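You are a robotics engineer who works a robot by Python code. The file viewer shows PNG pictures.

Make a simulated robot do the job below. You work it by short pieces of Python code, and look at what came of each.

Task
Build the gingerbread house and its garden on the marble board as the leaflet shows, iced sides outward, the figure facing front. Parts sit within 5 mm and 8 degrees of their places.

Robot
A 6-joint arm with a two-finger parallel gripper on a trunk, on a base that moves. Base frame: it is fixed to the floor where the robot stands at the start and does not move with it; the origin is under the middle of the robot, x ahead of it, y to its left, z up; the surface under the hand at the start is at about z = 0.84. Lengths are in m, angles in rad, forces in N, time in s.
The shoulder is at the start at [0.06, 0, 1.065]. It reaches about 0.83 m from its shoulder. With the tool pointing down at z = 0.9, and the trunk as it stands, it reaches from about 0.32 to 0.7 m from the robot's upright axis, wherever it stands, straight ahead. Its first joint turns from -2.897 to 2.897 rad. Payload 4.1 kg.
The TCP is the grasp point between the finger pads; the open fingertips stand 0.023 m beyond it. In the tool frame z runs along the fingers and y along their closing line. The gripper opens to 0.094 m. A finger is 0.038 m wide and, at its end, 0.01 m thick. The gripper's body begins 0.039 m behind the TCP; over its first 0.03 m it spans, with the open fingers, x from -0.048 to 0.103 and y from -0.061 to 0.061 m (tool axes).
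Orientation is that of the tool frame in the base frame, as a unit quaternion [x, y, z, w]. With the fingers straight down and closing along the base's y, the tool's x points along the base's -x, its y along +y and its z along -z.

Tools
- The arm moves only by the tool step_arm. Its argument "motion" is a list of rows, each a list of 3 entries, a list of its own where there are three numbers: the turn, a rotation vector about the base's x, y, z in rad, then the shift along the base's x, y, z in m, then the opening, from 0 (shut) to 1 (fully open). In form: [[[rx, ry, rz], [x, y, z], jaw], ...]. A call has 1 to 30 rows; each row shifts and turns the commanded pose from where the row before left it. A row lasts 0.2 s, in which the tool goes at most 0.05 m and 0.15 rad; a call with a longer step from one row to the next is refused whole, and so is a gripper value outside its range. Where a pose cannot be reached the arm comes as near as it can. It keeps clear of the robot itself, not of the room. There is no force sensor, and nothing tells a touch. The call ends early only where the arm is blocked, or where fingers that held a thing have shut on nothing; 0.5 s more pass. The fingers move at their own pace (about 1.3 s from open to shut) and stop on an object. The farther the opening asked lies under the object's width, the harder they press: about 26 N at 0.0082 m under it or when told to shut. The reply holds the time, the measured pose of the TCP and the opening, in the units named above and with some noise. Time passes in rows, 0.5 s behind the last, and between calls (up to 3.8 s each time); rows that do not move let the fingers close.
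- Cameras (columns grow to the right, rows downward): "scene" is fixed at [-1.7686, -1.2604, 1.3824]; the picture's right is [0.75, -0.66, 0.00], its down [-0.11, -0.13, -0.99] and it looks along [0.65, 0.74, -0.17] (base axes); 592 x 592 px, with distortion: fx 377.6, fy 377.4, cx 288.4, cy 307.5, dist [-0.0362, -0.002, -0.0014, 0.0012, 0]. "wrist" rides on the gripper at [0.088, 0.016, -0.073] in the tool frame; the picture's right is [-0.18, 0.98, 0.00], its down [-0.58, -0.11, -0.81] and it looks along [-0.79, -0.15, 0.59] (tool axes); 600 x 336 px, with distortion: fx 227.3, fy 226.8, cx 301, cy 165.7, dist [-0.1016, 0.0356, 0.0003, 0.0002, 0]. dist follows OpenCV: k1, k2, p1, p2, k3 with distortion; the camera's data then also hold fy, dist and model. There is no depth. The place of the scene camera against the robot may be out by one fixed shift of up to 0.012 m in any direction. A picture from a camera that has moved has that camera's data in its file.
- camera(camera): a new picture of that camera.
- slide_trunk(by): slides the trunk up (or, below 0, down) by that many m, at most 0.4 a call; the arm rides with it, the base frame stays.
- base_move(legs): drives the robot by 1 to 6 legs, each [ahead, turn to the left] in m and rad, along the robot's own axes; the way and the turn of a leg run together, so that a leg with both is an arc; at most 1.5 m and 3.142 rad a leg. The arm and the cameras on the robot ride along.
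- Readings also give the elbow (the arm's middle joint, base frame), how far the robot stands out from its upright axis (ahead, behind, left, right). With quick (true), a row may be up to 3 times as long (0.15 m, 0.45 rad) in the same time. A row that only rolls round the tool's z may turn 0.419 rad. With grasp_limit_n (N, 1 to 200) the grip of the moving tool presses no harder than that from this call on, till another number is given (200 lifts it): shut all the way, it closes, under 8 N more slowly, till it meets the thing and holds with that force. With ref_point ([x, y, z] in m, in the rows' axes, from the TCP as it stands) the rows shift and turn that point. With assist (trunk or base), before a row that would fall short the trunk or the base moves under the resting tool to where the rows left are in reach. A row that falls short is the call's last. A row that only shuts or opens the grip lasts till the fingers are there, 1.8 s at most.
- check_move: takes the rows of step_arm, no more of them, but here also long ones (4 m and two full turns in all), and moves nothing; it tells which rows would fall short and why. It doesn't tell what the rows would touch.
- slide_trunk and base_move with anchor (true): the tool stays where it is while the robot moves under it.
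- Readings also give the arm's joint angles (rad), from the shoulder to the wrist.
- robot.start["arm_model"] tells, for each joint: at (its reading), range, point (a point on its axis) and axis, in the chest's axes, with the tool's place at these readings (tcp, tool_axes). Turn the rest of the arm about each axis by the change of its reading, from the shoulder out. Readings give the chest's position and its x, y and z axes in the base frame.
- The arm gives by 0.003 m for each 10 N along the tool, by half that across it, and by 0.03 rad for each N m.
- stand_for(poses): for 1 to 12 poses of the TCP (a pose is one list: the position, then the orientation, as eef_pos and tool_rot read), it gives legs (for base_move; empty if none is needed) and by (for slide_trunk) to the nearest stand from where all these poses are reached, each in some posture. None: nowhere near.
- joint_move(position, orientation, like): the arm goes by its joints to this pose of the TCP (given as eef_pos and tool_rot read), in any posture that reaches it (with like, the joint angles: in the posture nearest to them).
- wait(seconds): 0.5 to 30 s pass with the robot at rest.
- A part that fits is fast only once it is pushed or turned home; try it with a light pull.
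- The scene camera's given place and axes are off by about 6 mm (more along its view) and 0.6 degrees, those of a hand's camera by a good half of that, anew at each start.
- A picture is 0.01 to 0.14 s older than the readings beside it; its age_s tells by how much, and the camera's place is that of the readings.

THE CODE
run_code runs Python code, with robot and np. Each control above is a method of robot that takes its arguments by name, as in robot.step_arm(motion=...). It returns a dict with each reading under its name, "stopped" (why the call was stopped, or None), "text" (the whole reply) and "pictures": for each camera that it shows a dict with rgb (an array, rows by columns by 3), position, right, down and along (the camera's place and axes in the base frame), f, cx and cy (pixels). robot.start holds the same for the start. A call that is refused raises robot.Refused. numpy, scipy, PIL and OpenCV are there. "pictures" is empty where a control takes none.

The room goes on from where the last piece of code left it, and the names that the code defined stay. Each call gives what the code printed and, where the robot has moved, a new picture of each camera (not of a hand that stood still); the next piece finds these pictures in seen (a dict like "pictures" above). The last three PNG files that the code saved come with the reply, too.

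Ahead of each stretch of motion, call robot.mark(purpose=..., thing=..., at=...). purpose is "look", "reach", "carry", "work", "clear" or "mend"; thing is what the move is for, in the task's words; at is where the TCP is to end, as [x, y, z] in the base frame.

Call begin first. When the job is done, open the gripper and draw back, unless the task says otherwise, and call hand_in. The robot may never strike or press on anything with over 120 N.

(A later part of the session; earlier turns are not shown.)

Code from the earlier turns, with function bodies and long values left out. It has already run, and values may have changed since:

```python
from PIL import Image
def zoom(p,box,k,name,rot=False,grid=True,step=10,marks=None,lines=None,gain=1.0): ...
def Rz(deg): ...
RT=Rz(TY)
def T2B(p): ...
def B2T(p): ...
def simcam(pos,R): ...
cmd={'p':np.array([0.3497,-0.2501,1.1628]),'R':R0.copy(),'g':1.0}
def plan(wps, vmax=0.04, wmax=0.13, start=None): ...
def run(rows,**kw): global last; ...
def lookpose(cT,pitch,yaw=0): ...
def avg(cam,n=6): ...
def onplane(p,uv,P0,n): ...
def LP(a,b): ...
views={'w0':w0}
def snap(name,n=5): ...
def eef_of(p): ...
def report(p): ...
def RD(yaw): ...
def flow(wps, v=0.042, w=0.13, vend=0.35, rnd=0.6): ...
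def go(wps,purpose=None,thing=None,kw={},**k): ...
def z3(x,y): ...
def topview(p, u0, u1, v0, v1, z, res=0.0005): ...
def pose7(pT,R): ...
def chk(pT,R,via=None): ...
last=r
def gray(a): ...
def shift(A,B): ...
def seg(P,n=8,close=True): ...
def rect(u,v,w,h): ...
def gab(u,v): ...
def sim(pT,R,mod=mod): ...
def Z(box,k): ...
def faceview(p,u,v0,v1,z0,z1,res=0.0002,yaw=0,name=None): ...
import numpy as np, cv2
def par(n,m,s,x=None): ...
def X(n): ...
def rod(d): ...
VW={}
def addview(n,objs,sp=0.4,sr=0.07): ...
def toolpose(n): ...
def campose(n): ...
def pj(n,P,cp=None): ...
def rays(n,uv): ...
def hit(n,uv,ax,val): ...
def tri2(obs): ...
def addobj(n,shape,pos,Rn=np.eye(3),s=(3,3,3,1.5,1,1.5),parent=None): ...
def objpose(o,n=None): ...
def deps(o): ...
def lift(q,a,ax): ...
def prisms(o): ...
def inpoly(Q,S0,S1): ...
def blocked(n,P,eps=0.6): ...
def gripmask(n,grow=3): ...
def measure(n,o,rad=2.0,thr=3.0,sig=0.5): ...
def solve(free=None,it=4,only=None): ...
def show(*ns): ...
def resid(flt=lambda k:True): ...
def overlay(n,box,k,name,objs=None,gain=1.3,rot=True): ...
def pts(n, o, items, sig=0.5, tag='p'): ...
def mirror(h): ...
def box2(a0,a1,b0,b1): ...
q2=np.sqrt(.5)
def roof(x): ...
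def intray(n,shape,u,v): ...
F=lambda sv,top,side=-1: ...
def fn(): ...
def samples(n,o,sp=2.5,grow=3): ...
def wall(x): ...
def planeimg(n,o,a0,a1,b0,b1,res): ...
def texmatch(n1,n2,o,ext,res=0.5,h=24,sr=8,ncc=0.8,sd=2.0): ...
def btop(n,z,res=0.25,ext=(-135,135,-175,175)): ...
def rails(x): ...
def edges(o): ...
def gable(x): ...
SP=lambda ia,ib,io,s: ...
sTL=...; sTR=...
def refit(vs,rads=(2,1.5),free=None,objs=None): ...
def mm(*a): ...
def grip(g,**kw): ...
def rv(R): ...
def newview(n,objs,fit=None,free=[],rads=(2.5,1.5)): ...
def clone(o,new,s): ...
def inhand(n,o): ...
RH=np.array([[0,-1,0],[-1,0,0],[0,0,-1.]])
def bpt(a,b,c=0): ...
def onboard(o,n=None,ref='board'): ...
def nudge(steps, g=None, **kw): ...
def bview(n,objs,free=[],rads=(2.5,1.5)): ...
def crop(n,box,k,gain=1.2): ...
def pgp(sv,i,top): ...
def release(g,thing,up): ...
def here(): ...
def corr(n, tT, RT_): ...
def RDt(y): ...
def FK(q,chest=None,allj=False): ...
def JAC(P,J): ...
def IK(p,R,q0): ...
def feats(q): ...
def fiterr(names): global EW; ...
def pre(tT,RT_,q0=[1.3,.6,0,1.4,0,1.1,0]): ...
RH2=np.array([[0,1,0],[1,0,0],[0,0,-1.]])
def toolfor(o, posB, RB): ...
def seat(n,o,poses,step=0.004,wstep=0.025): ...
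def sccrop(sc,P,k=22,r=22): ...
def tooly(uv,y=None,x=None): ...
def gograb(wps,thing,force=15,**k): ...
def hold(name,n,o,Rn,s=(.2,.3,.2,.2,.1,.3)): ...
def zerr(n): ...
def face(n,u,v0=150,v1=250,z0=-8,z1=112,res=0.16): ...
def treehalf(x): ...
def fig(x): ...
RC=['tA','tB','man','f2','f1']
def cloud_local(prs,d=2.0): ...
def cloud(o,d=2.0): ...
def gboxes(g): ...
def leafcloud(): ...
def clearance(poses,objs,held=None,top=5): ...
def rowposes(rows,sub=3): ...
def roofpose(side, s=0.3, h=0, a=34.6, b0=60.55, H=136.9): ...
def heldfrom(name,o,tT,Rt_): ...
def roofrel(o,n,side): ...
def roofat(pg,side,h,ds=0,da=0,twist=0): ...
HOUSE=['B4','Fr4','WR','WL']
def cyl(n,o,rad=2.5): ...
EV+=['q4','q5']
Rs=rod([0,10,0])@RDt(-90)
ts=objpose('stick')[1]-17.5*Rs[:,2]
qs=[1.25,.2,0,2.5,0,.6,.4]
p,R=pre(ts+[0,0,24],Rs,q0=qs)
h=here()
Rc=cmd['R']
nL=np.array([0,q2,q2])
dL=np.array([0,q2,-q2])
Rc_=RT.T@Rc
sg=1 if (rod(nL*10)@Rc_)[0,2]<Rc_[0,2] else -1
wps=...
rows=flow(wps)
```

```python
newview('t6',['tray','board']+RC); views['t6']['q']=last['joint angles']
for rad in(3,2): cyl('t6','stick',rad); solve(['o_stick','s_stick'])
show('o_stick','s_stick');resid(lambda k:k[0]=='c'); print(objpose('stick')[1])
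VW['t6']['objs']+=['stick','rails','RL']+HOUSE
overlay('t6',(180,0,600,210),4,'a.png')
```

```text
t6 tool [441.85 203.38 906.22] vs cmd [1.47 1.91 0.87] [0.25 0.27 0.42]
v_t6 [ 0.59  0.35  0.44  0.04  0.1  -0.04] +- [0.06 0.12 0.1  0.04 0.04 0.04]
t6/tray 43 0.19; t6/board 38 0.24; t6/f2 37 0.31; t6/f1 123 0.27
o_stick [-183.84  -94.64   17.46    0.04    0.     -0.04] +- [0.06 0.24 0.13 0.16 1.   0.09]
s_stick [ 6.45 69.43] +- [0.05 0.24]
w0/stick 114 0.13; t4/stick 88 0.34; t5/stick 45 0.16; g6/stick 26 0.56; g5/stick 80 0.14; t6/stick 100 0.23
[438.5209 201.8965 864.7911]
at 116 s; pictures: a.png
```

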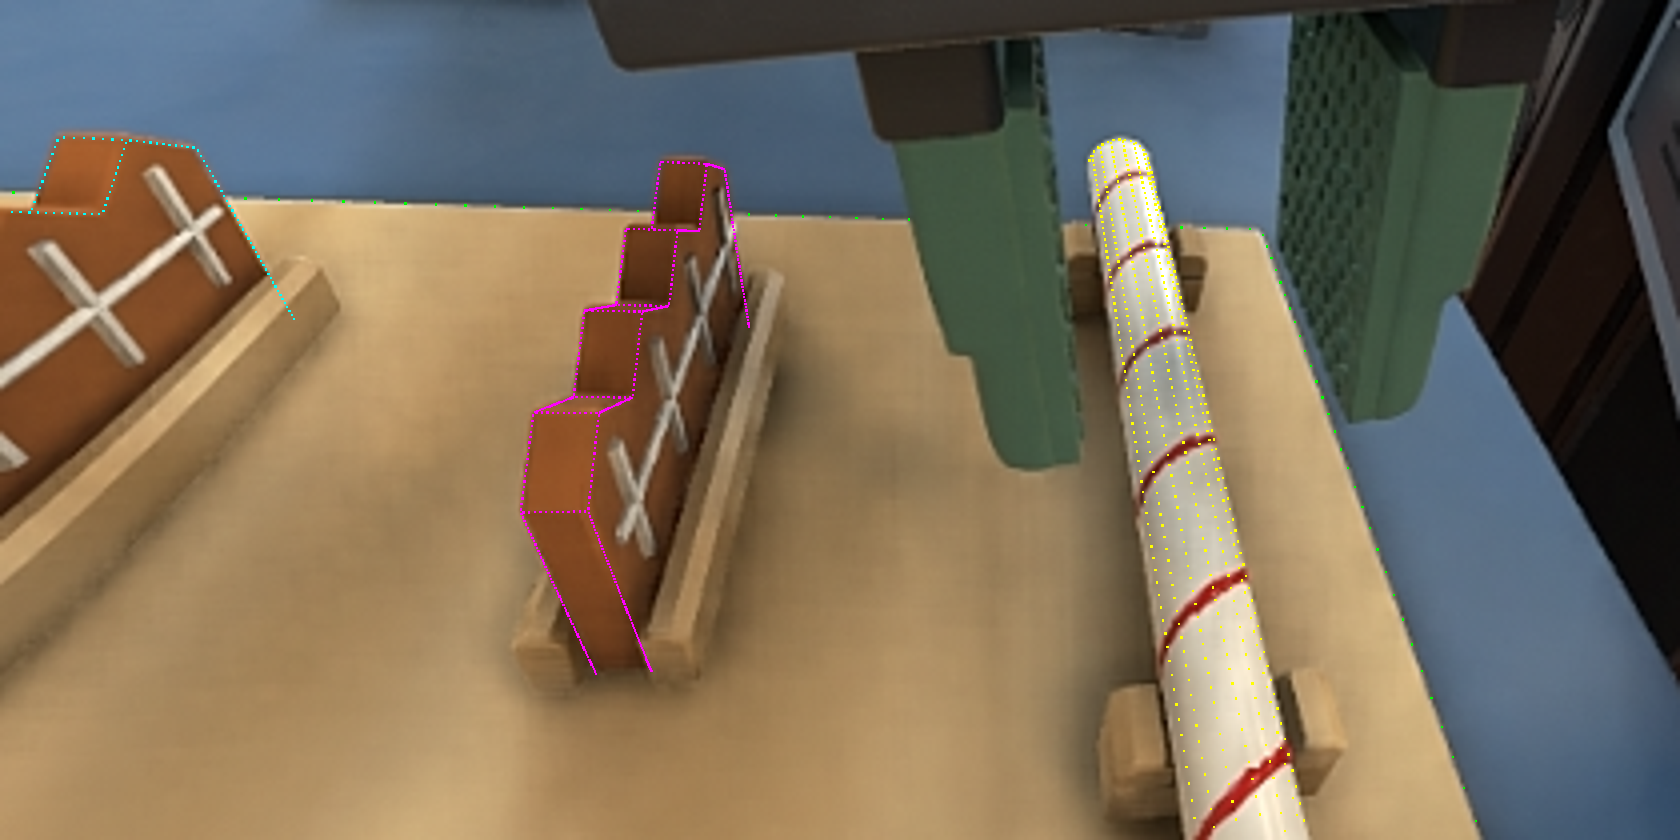

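```python
VW['t6']['objs']=['tray','board']+RC
ts=objpose('stick')[1]-17.7*Rs[:,2]
p,R=corr('t6',ts,Rs)
r=gograb([(p,R,0.3,0.02)],'ridge candy stick',force=12)
```

```text
3 rows
t 118.4 T pos [0.4423 0.2011 0.8825] err mm [2.2 1.1 1.1] rot err deg [0.32 0.3  0.49] grip 0.0121 stopped None
at 118 s; pictures: scene, wrist
```

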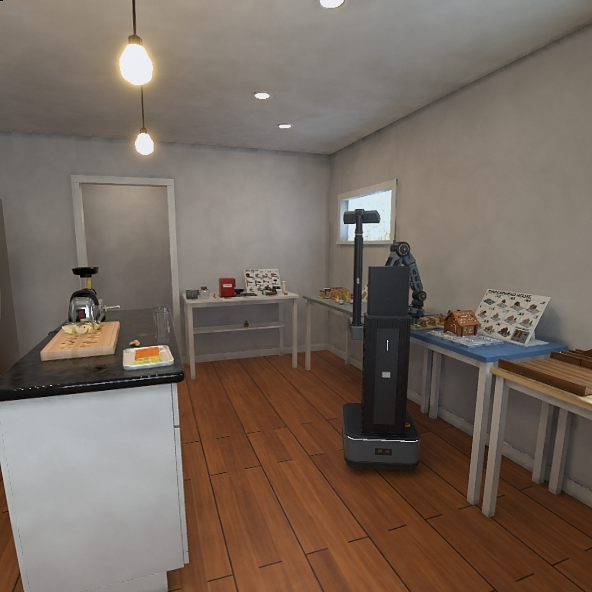

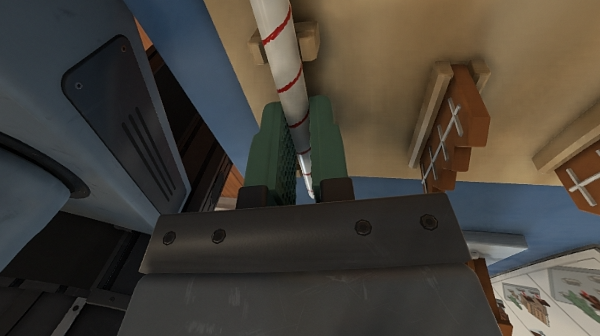

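```python
newview('g8',['tray']+RC); views['g8']['q']=last['joint angles']
Rh,th=inhand('g8','stick'); print(th,Rh[:,1])
addobj('sth','stick',[th[0],0,th[2]],Rn=RH2,s=(.3,.3,.7,1e-5,.4,.3),parent='tool'); EV+=['t6','g8']; fiterr(EV)
VW['g8']['objs']+=['sth']; overlay('g8',(180,0,600,210),4,'a.png'); VW['g8']['objs'].remove('sth')
p,R=pre(*toolfor('sth',[34.8,60.7,156],Rz(90)))
h=here()
wps=[(mm(h+[0,0,25]),None,0,0.025),(mm(h+[20,-15,110]),RD(-80),0),(p+[0,0.03,0.035],R,0),(p+[0,0,0.02],R,0,.03),(p,R,0,0.02)]
rows=flow(wps);clearance(rowposes(rows)[:-8],HOUSE+RC+['RR','RL'],held='sth');print(robot.check_move(motion=rows)['text'])
```

```text
g8 tool [441.51 201.76 882.59] vs cmd [1.39 1.77 1.24] [0.36 0.42 0.4 ]
v_g8 [-0.5   0.49 -0.32  0.02  0.07 -0.06] +- [0.07 0.13 0.08 0.06 0.05 0.04]
g8/tray 38 0.16; g8/f2 21 0.38; g8/f1 121 0.33
[ 0.0999  0.1943 18.0513] [ 1.     -0.001   0.0014]
46 poses; [(('rail', 'f1'), (29.4, 0)), (('tip-1', 'RL'), (38.2, 45)), (('held', 'RL'), (39.8, 45)), (('tip-1', 'RR'), (40.2, 45)), (('tip1', 'RL'), (44.0, 45))]
every row is in reach
at 118 s; pictures: scene, wrist, a.png
```

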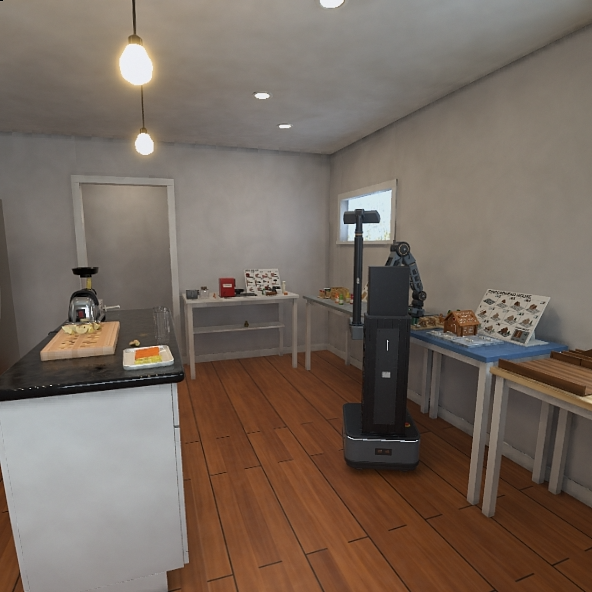

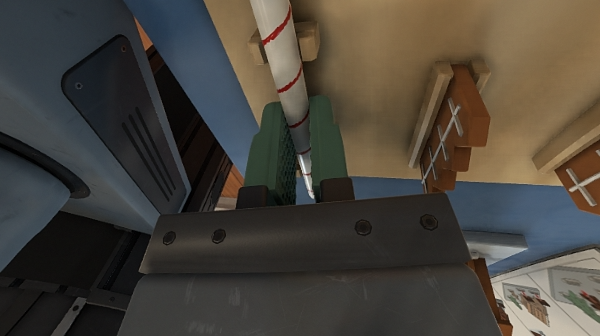

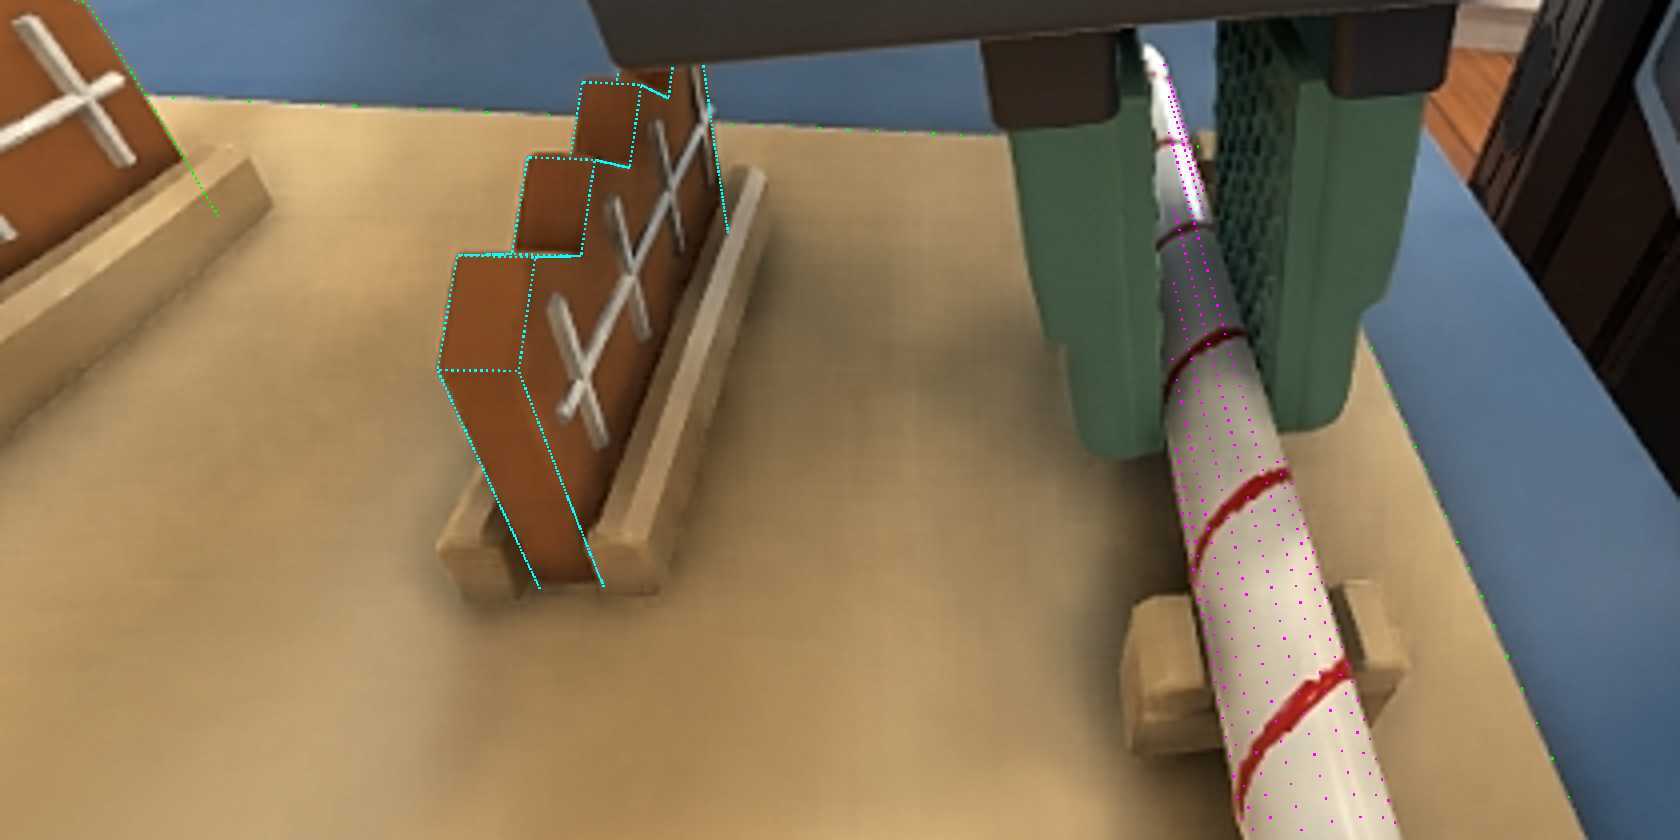

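```python
r=go(wps,'carry','ridge candy stick')
```

```text
18 rows
t 122.4 T pos [ 0.5603 -0.0884  1.0322] err mm [ 3.2 -0.5  3.8] rot err deg [-0.28  0.15  0.6 ] grip 0.0121 stopped None
at 122 s; pictures: scene, wrist
```

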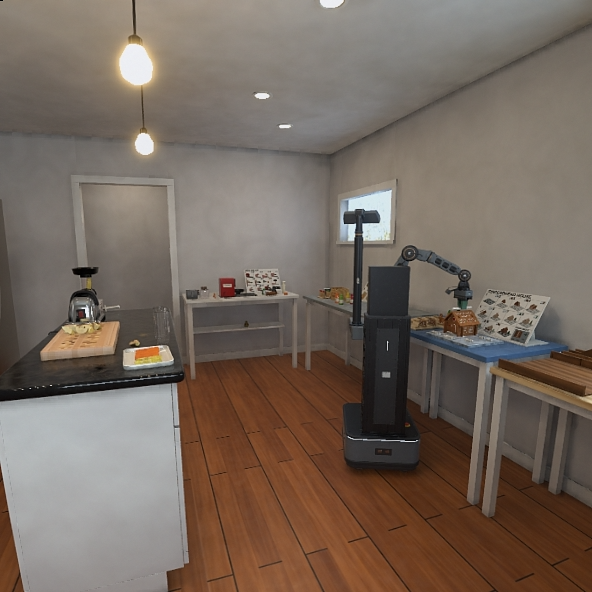

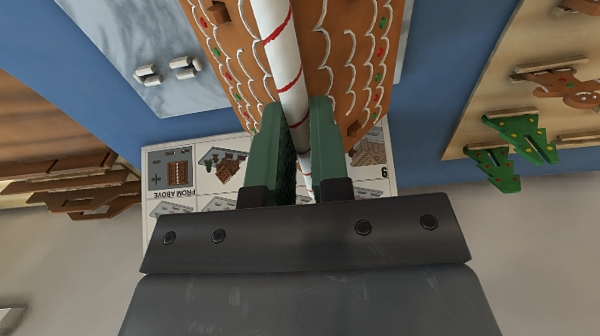

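```python
clone('RR','RR2',(.7,.5,.5,.4,.4,.4))
HOUSE=['B4','Fr4','WR','WL','RR2','RL']
bview('s1',['board','rails','tray']+HOUSE+RC,free=['o_RL','o_RR2'],rads=(3,2,1.5)); views['s1']['q']=last['joint angles']
roofrel('RL',None,1);roofrel('RR2',None,-1)
Ro,to=onboard('sth','s1'); print(to,Ro[:,1])
def vee():
    out=[]
    for e in(-35,105):
        A=[];b=[]
        for o in('RL','RR2'):
            R,t=onboard(o);A.append(R[:,2]);b.append(R[:,2]@t+X('s_roof')[2]+6.4)
        out.append(np.linalg.solve(np.array(A+[[1,0,0]]),b+[e]))
    return np.array(out)
print(vee())
VW['s1']['objs']+=['sth']; overlay('s1',(80,0,520,210),4,'a.png'); VW['s1']['objs'].remove('sth')
```

```text
s1 tool [ 559.98  -87.42 1031.1 ] vs cmd [2.87 0.44 2.69] [-0.25  0.18  0.56]
v_s1 [ 0.02  0.45 -0.57  0.07  0.06  0.03] +- [0.07 0.11 0.1  0.02 0.03 0.01]
o_RL [ 34.85 134.56  67.85   0.02   0.02   0.35] +- [0.66 0.36 0.56 0.31 0.34 0.17]
o_RR2 [ 34.39 -13.54  68.43   0.03  -0.04   0.13] +- [0.4  0.32 0.38 0.21 0.24 0.2 ]
l1/s1/leaf 126 0.04; s1/board 99 0.11; s1/tray 70 0.13; s1/B4 12 0.19; s1/Fr4 20 0.39; s1/RR2 66 0.68; s1/RL 79 0.11; s1/tA 69 0.13; s1/tB 59 0.13; s1/man 65 0.20; s1/f2 15 0.20
B4 peg [ 84.89  96.78 115.47] hole-peg: a 0.21 s 0.67 h -0.11
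Fr4 peg [-15.64  96.3  116.03] hole-peg: a 0.82 s 0.94 h -0.59
rot [0.02 0.02 0.35]
B4 peg [ 85.3   25.1  115.43] hole-peg: a -1.08 s 0.50 h 0.73
Fr4 peg [-15.4   24.63 115.95] hole-peg: a -0.30 s 0.74 h 0.15
rot [ 0.03 -0.04  0.13]
[ 36.7274  60.8147 158.1152] [-1.     -0.0043  0.002 ]
[[-35.      60.4711 145.2085]
 [105.      61.1317 144.9603]]
at 122 s; pictures: a.png
```

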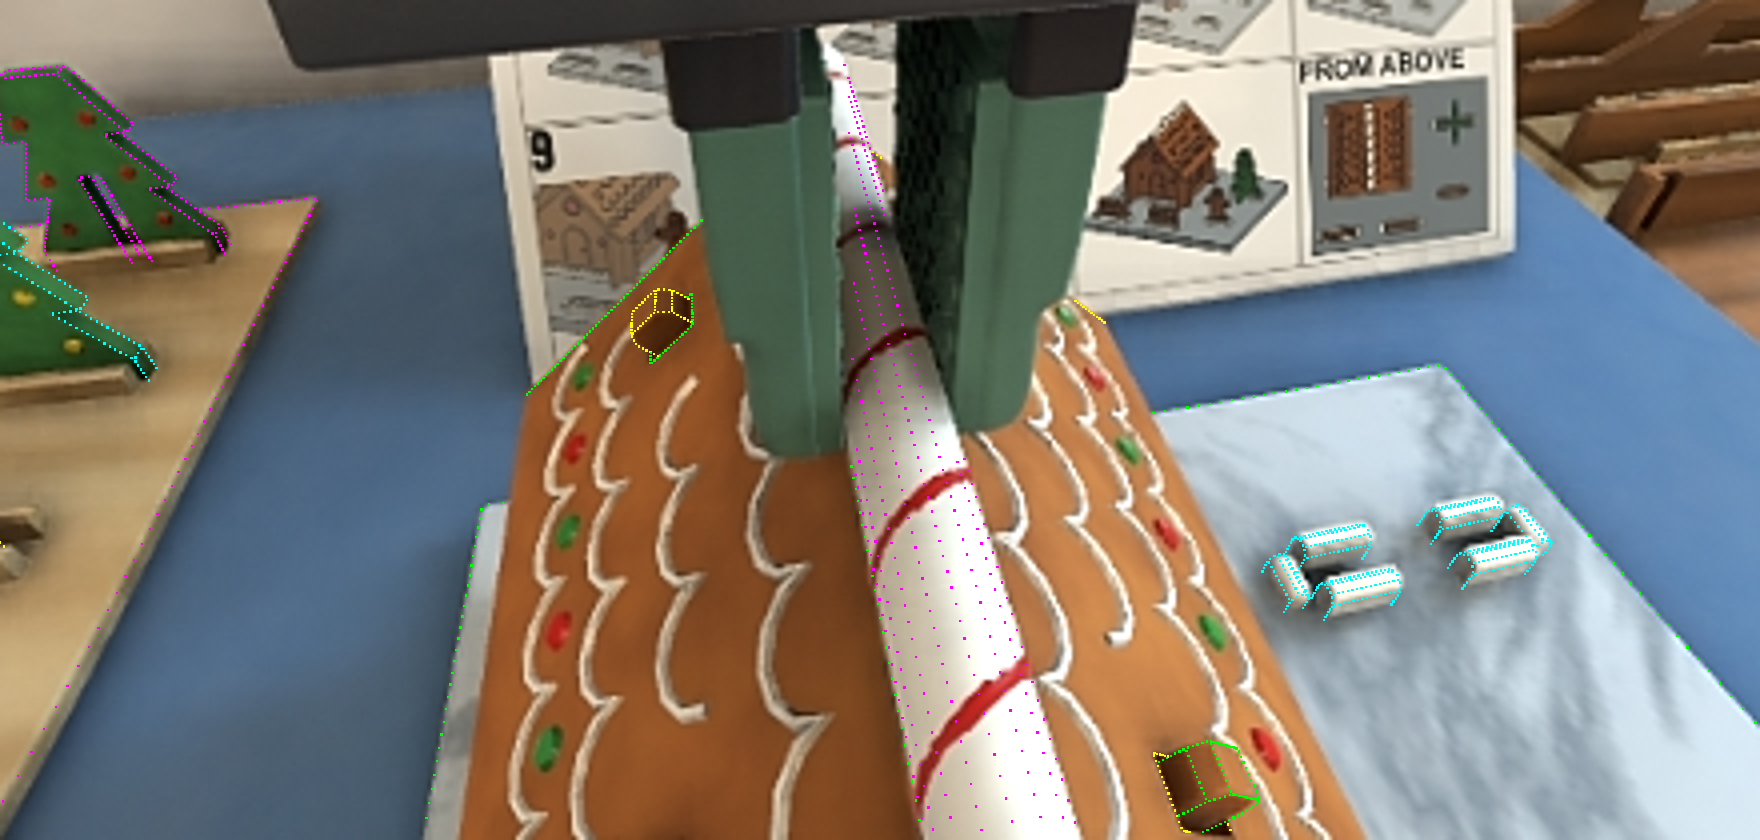

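```python
Q=Rz(90.2)
robot.mark(purpose='carry',thing='ridge candy stick',at=T2B(mm(toolfor('sth',[35,60.8,146],Q)[0])).round(4).tolist())
r=seat('s1','sth',[([35.3,60.8,150],Q),([35.3,60.8,147.2],Q)],step=0.0045); e=zerr('s1'); print(e)
if abs(e[2])<1.8 and abs(e[1])<2: release(0.33,'ridge candy stick',(0,0,35))
```

```text
t 123.3 T pos [ 0.5577 -0.0878  1.0186] err mm [2.  0.1 1.1] rot err deg [-0.39  0.27  0.65] grip 0.0121 stopped None
[-0.8384 -0.3644 -1.5901]
t 124.1 T pos [ 0.5576 -0.088   1.0186] err mm [ 2.  -0.1  1.1] rot err deg [-0.12  0.08  0.54] grip 0.031 stopped None
at 124 s; pictures: scene, wrist
```

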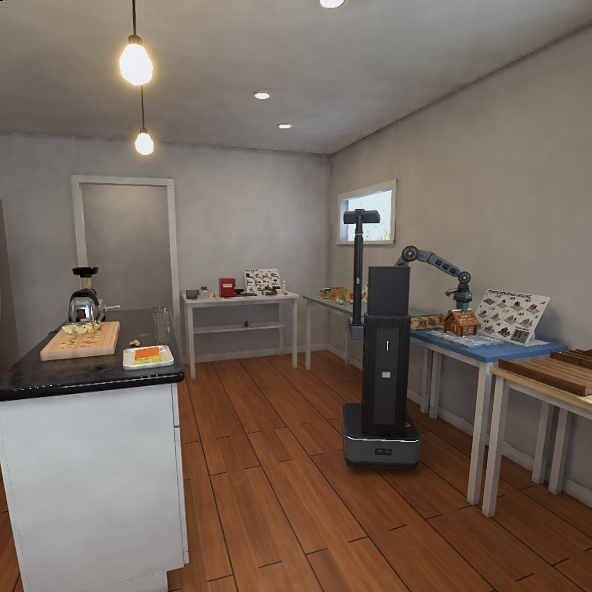

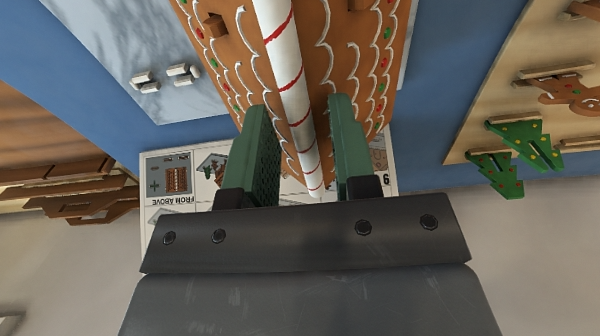

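```python
bview('s2',['board','rails','tray']+HOUSE+RC); views['s2']['q']=last['joint angles']
addobj('ST','stick',[35,60.8,145.1],Rn=Rz(90),s=(2,1,1,1e-5,.5,.5),parent='board')
for rad in(3,2): cyl('s2','ST',rad); solve(['o_ST'])
show('o_ST'); print(onboard('sth','s2')[1])
VW['s2']['objs']+=['ST']; overlay('s2',(80,0,520,210),4,'a.png'); VW['s2']['objs'].remove('ST')
Image.fromarray(np.hstack([crop('p9',(158,62,252,112),10,1.0),crop('p10',(140,98,240,148),10,1.0)])).save('b.png')
```

```text
s2 tool [ 557.93  -88.09 1019.58] vs cmd [ 2.28 -0.18  2.08] [-0.11  0.15  0.55]
v_s2 [ 0.31 -0.04  0.51  0.03  0.04  0.03] +- [0.05 0.05 0.07 0.01 0.02 0.01]
l1/s2/leaf 82 0.04; s2/board 102 0.10; s2/tray 69 0.12; s2/Fr4 40 0.35; s2/RR2 135 0.67; s2/RL 151 0.59; s2/tA 72 0.10; s2/tB 63 0.17; s2/man 63 0.20; s2/f2 15 0.12
o_ST [ 34.29  60.73 145.85   0.     0.1    0.08] +- [1.31 0.1  0.51 0.   0.41 0.1 ]
[ 34.7244  60.2246 146.5899]
at 124 s; pictures: a.png, b.png
```

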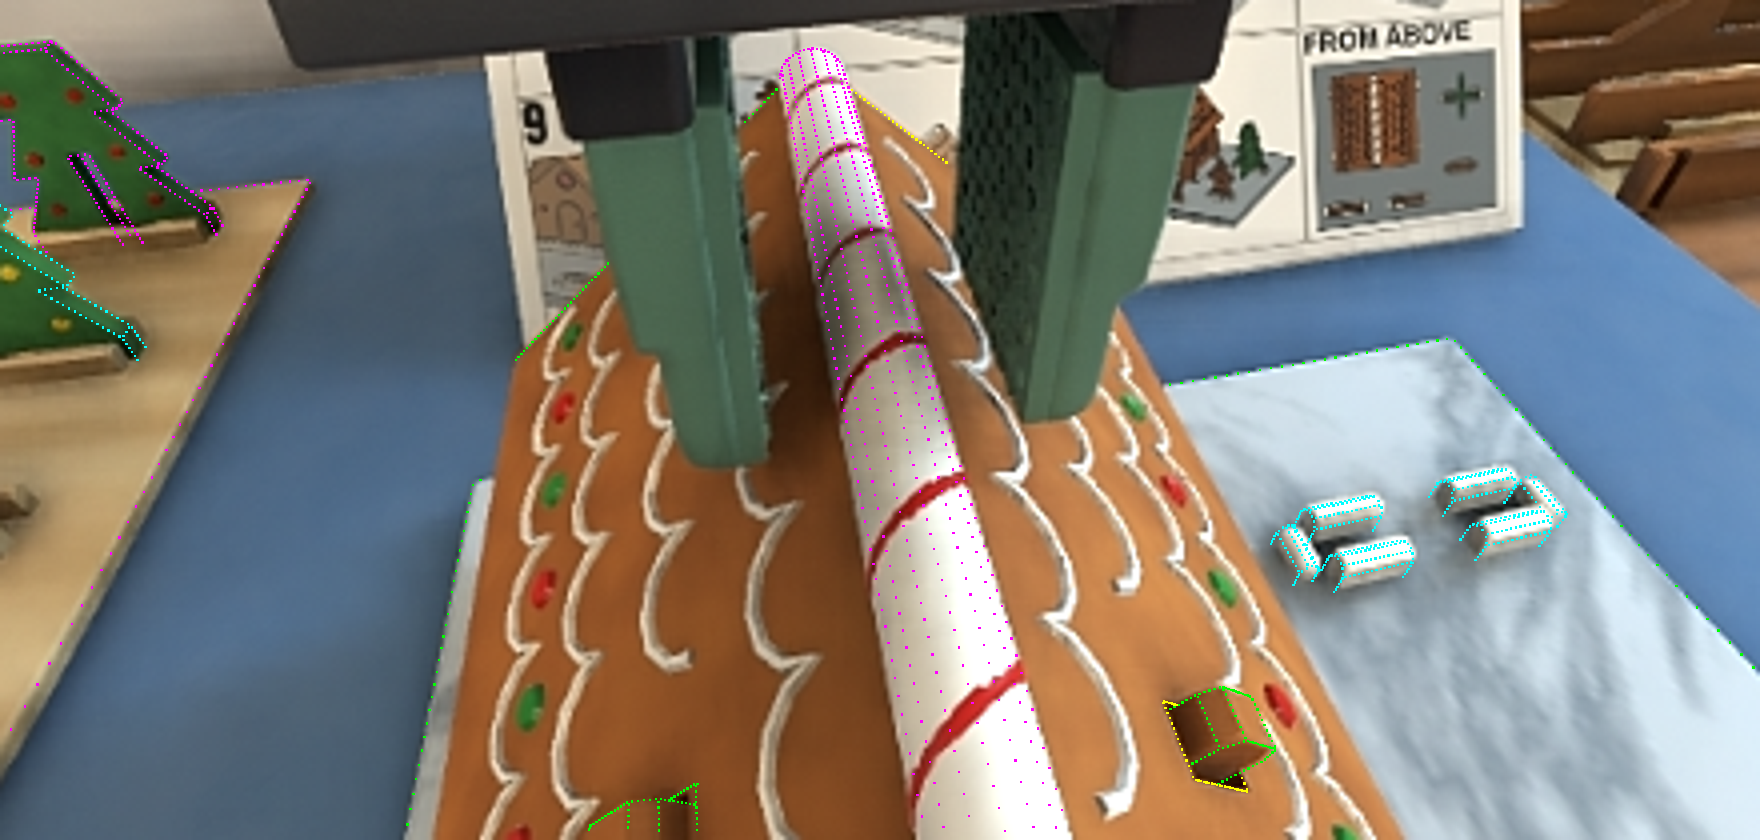

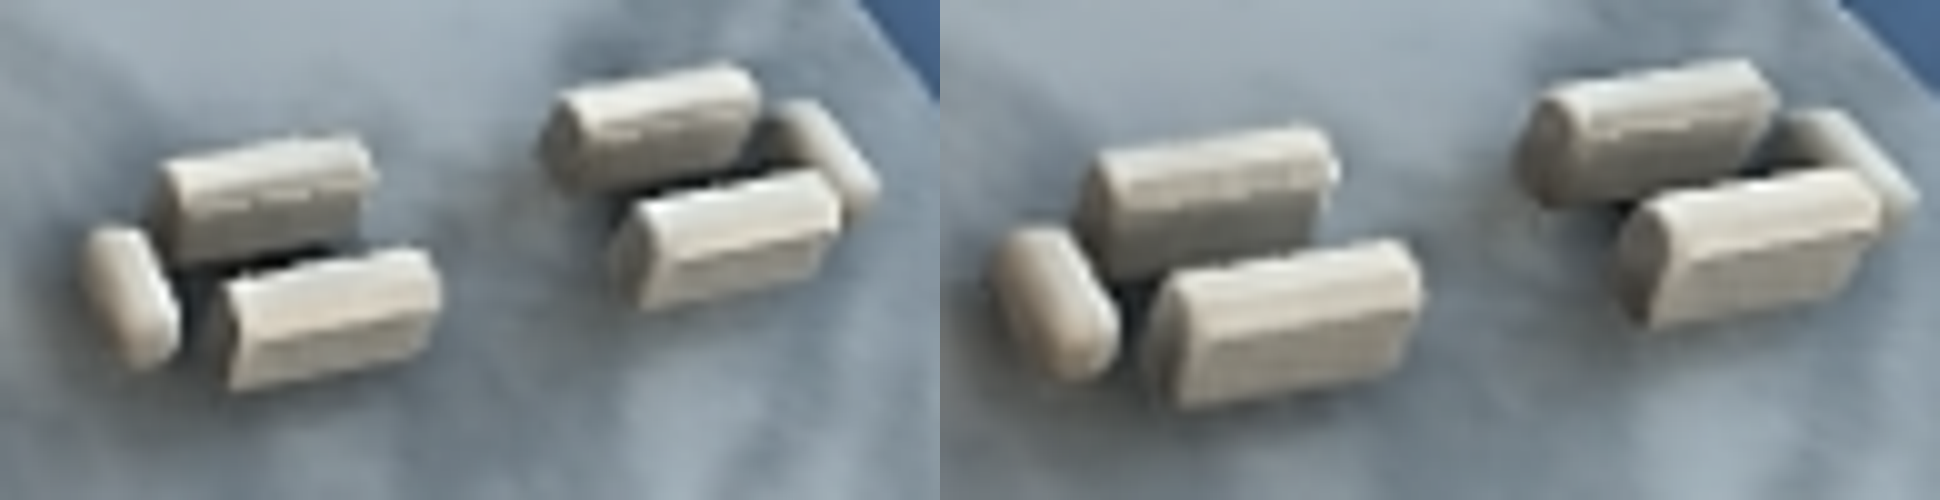

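```python
c9=Z((158,62,252,112),10);c10=Z((140,98,240,148),10)
pts('p9','rails',[(sTL,c9(128,299)),(sTR,c9(820,160))]);pts('p10','rails',[(sTL,c10(115,303)),(sTR,c10(903,173))])
solve(['s_rails']);show('s_rails')
HOUSE+=['ST']; EV+=['s1','s2']; fiterr(EV)
p,R=pre(objpose('tA')[1]+[0,0,88],RDt(90))
h=here()
wps=[(mm(h+[0,0,35]),None,0.33,0.03),(mm(h+[40,80,42]),RD(15),0.33),(p+[-.005,-.01,0.08],R,0.3),(p+[0,0,0.05],R,0.3),(p,R,0.3,0.025)]
clearance(rowposes(flow(wps)),HOUSE+RC+['leaf'])
r=gograb(wps,'tree half with the top slot',force=15)
```

```text
s_rails [   7.5     3.4    11.      2.5     6.5     3.      9.33   85.14  -15.25   59.99   45.     79.31   59.75 -104.99   12.     34.     40.67  -55.67
 -100.68   21.     27.32 -100.31  118.54    1.71   30.     36.77] +- [1.   1.   1.   1.   1.   1.   0.4  0.46 0.33 0.34 2.   0.33 0.28 0.28 2.   2.   0.25 0.42 1.43 2.   1.43 0.31 0.38 0.35 2.   0.27]
54 poses; [(('tip-1', 'RR2'), (8.4, 0)), (('tip1', 'ST'), (8.8, 0)), (('tip-1', 'ST'), (9.1, 0)), (('tip1', 'RL'), (9.2, 0)), (('tip-1', 'tA'), (9.2, 48))]
18 rows
t 130.6 T pos [0.7342 0.198  0.9341] err mm [ 1.9  0.8 -0.5] rot err deg [-0.11 -0.11  0.31] grip 0.0069 stopped None
at 131 s; pictures: scene, wrist
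```

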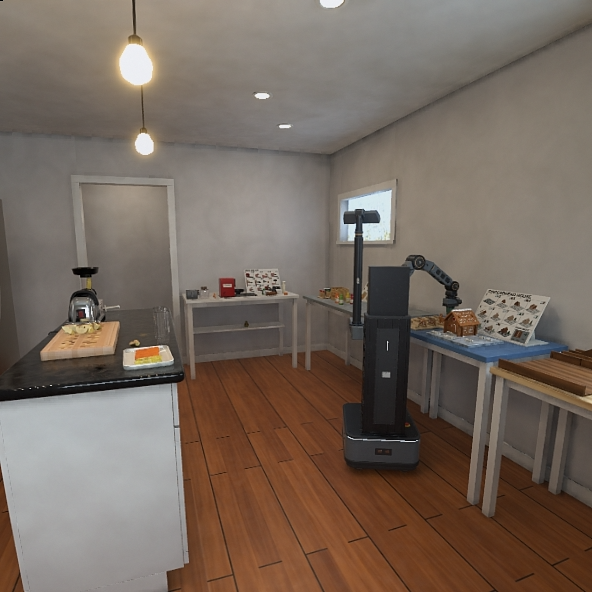

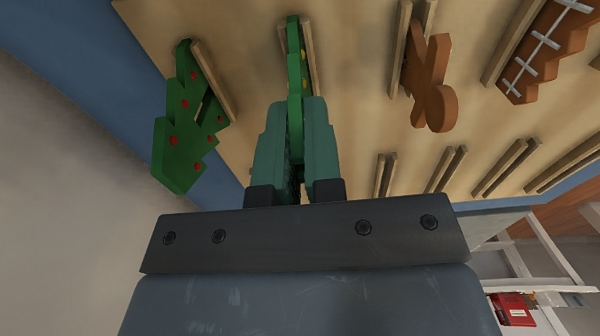

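```python
clone('tA','tAb',(.7,.2,.1,.03,.7,.7)); RC=['tB','man','f2','f1']
newview('g9',['tray','tAb']+RC,free=['o_tAb']); views['g9']['q']=last['joint angles']
hold('tAh','g9','tAb',RH,s=(.2,.6,.2,.6,.1,.4)); show('o_tAh'); EV+=['g9']; fiterr(EV)
overlay('g9',(80,0,520,210),4,'a.png')
p,R=pre(*toolfor('tAh',[60,-107,21],rod([-5,0,0])),q0=[2,.8,0,1.1,0,1.2,-2.4])
h=here()
wps=[(mm(h+[0,0,30]),None,0,0.03),(mm(h+[-10,-25,115]),None,0),(mm(640,-20,1125),None,0),(p+[0.01,0.045,0.155],R,0),(p+[0,0,0.08],R,0),(p+[0,0,0.03],R,0),(p,R,0,0.02)]
rows=flow(wps);clearance(rowposes(rows)[:-3],HOUSE+RC+['leaf'],held='tAh');print(robot.check_move(motion=rows)['text'])
```

```text
g9 tool [734.69 197.59 933.27] vs cmd [ 2.45  0.37 -1.31] [-0.2   0.04  0.38]
v_g9 [-0.21 -0.39 -0.6  -0.09  0.14  0.08] +- [0.05 0.05 0.04 0.04 0.02 0.02]
o_tAb [111.66 -99.77   0.01   0.02   0.11   0.09] +- [0.36 0.12 0.1  0.03 0.21 0.56]
g9/tray 77 0.22; g9/tAb 71 0.24; g9/tB 227 0.22; g9/man 141 0.22; g9/f2 53 0.29
o_tAh [ 0.06  0.34 85.93  0.1  -0.2  -0.21] +- 0
54 poses; [(('held', 'ST'), (25.8, 34)), (('held', 'RR2'), (35.5, 34)), (('held', 'RL'), (37.1, 33)), (('rail', 'tB'), (43.3, 0)), (('fin1', 'man'), (53.7, 0))]
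every row is in reach
at 131 s; pictures: scene, wrist, a.png
```

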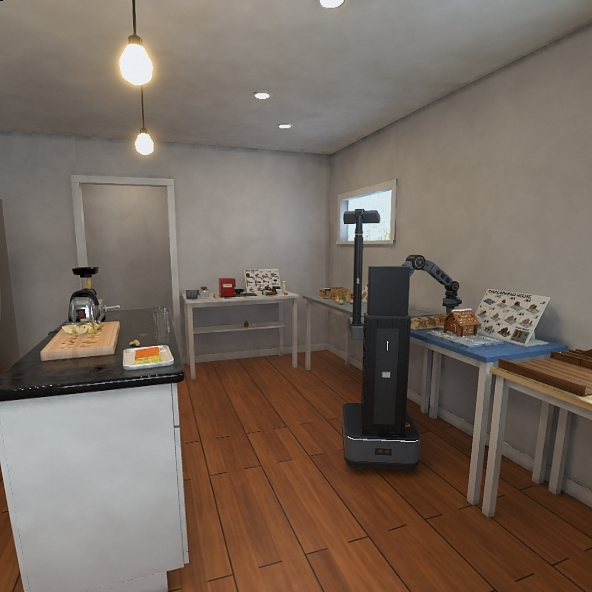

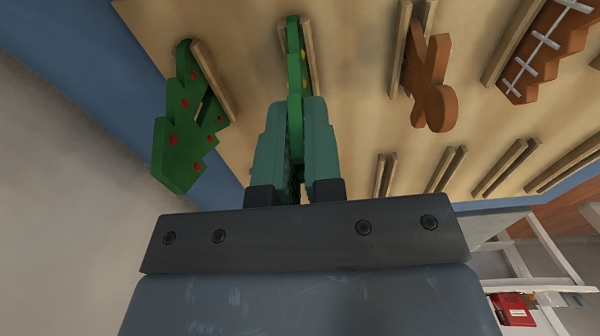

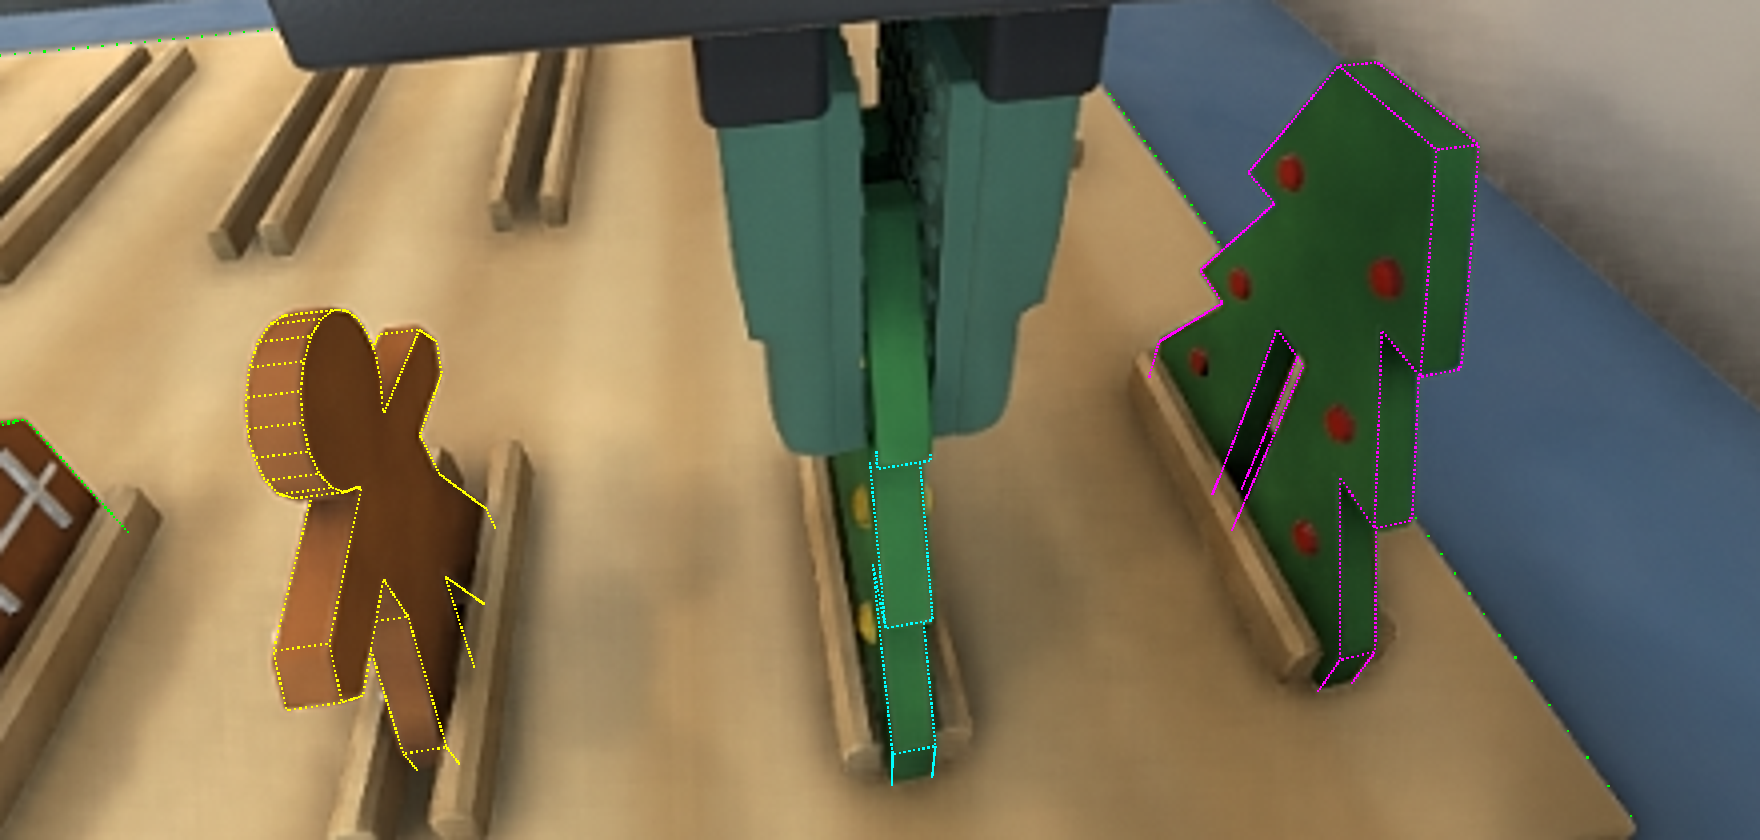

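```python
wps[2]=(mm(640,-20,1130),None,0); wps[3]=(p+[0.01,0.04,0.162],R,0)
r=go(wps,'carry','tree half with the top slot')
```

```text
20 rows
t 135.1 T pos [ 0.5829 -0.2447  0.9643] err mm [1.  2.2 3.4] rot err deg [0.02 0.01 0.69] grip 0.0069 stopped None
at 135 s; pictures: scene, wrist
```

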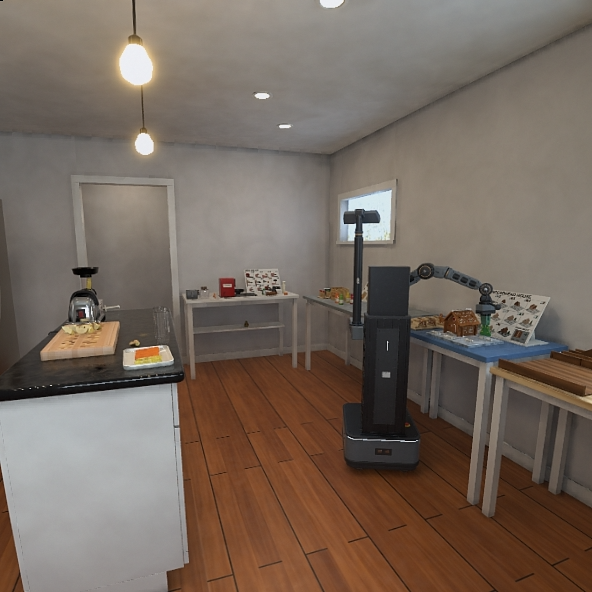

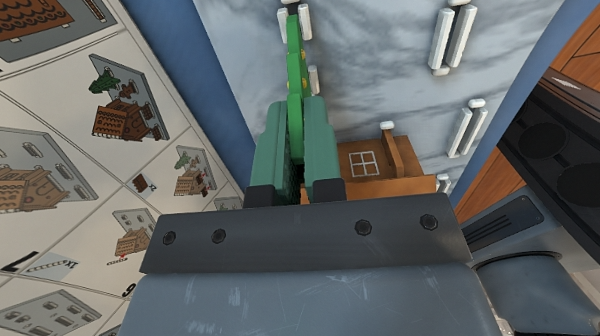

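```python
_refit=refit
def refit(vs,rads=(2,1.5),free=None,objs=None):
    for rad in rads:
        for n in vs:
            for o in VW[n]['objs']:
                if o not in NOFIT and (objs is None or o in objs): measure(n,o,rad)
        solve(free)
NOFIT=['rails']+HOUSE
bview('u1',['board','rails','tAh']+HOUSE,free=['o_tAh']); views['u1']['q']=last['joint angles']
Ro,to=onboard('tAh','u1'); print(to,rv(Ro))
overlay('u1',(160,0,560,210),5,'a.png')
zoom(views['u1'],(260,0,480,130),8,'b.png',rot=True)
```

```text
u1 tool [ 583.17 -244.51  964.81] vs cmd [1.32 2.4  3.9 ] [0.09 0.12 0.64]
v_u1 [0.18 0.22 0.32 0.03 0.08 0.02] +- [0.11 0.15 0.1  0.04 0.03 0.04]
o_tAh [ 0.09  0.5  85.91 -0.23 -0.21 -0.79] +- [0.13 0.13 0.18 0.13 0.09 0.22]
l1/u1/leaf 220 0.03; l2/u1/leaf 32 0.06; u1/board 89 0.07; u1/tAh 92 0.21
[  58.9229 -103.8866   24.3036] [-4.8179  0.595   0.8213]
at 135 s; pictures: a.png, b.png
```

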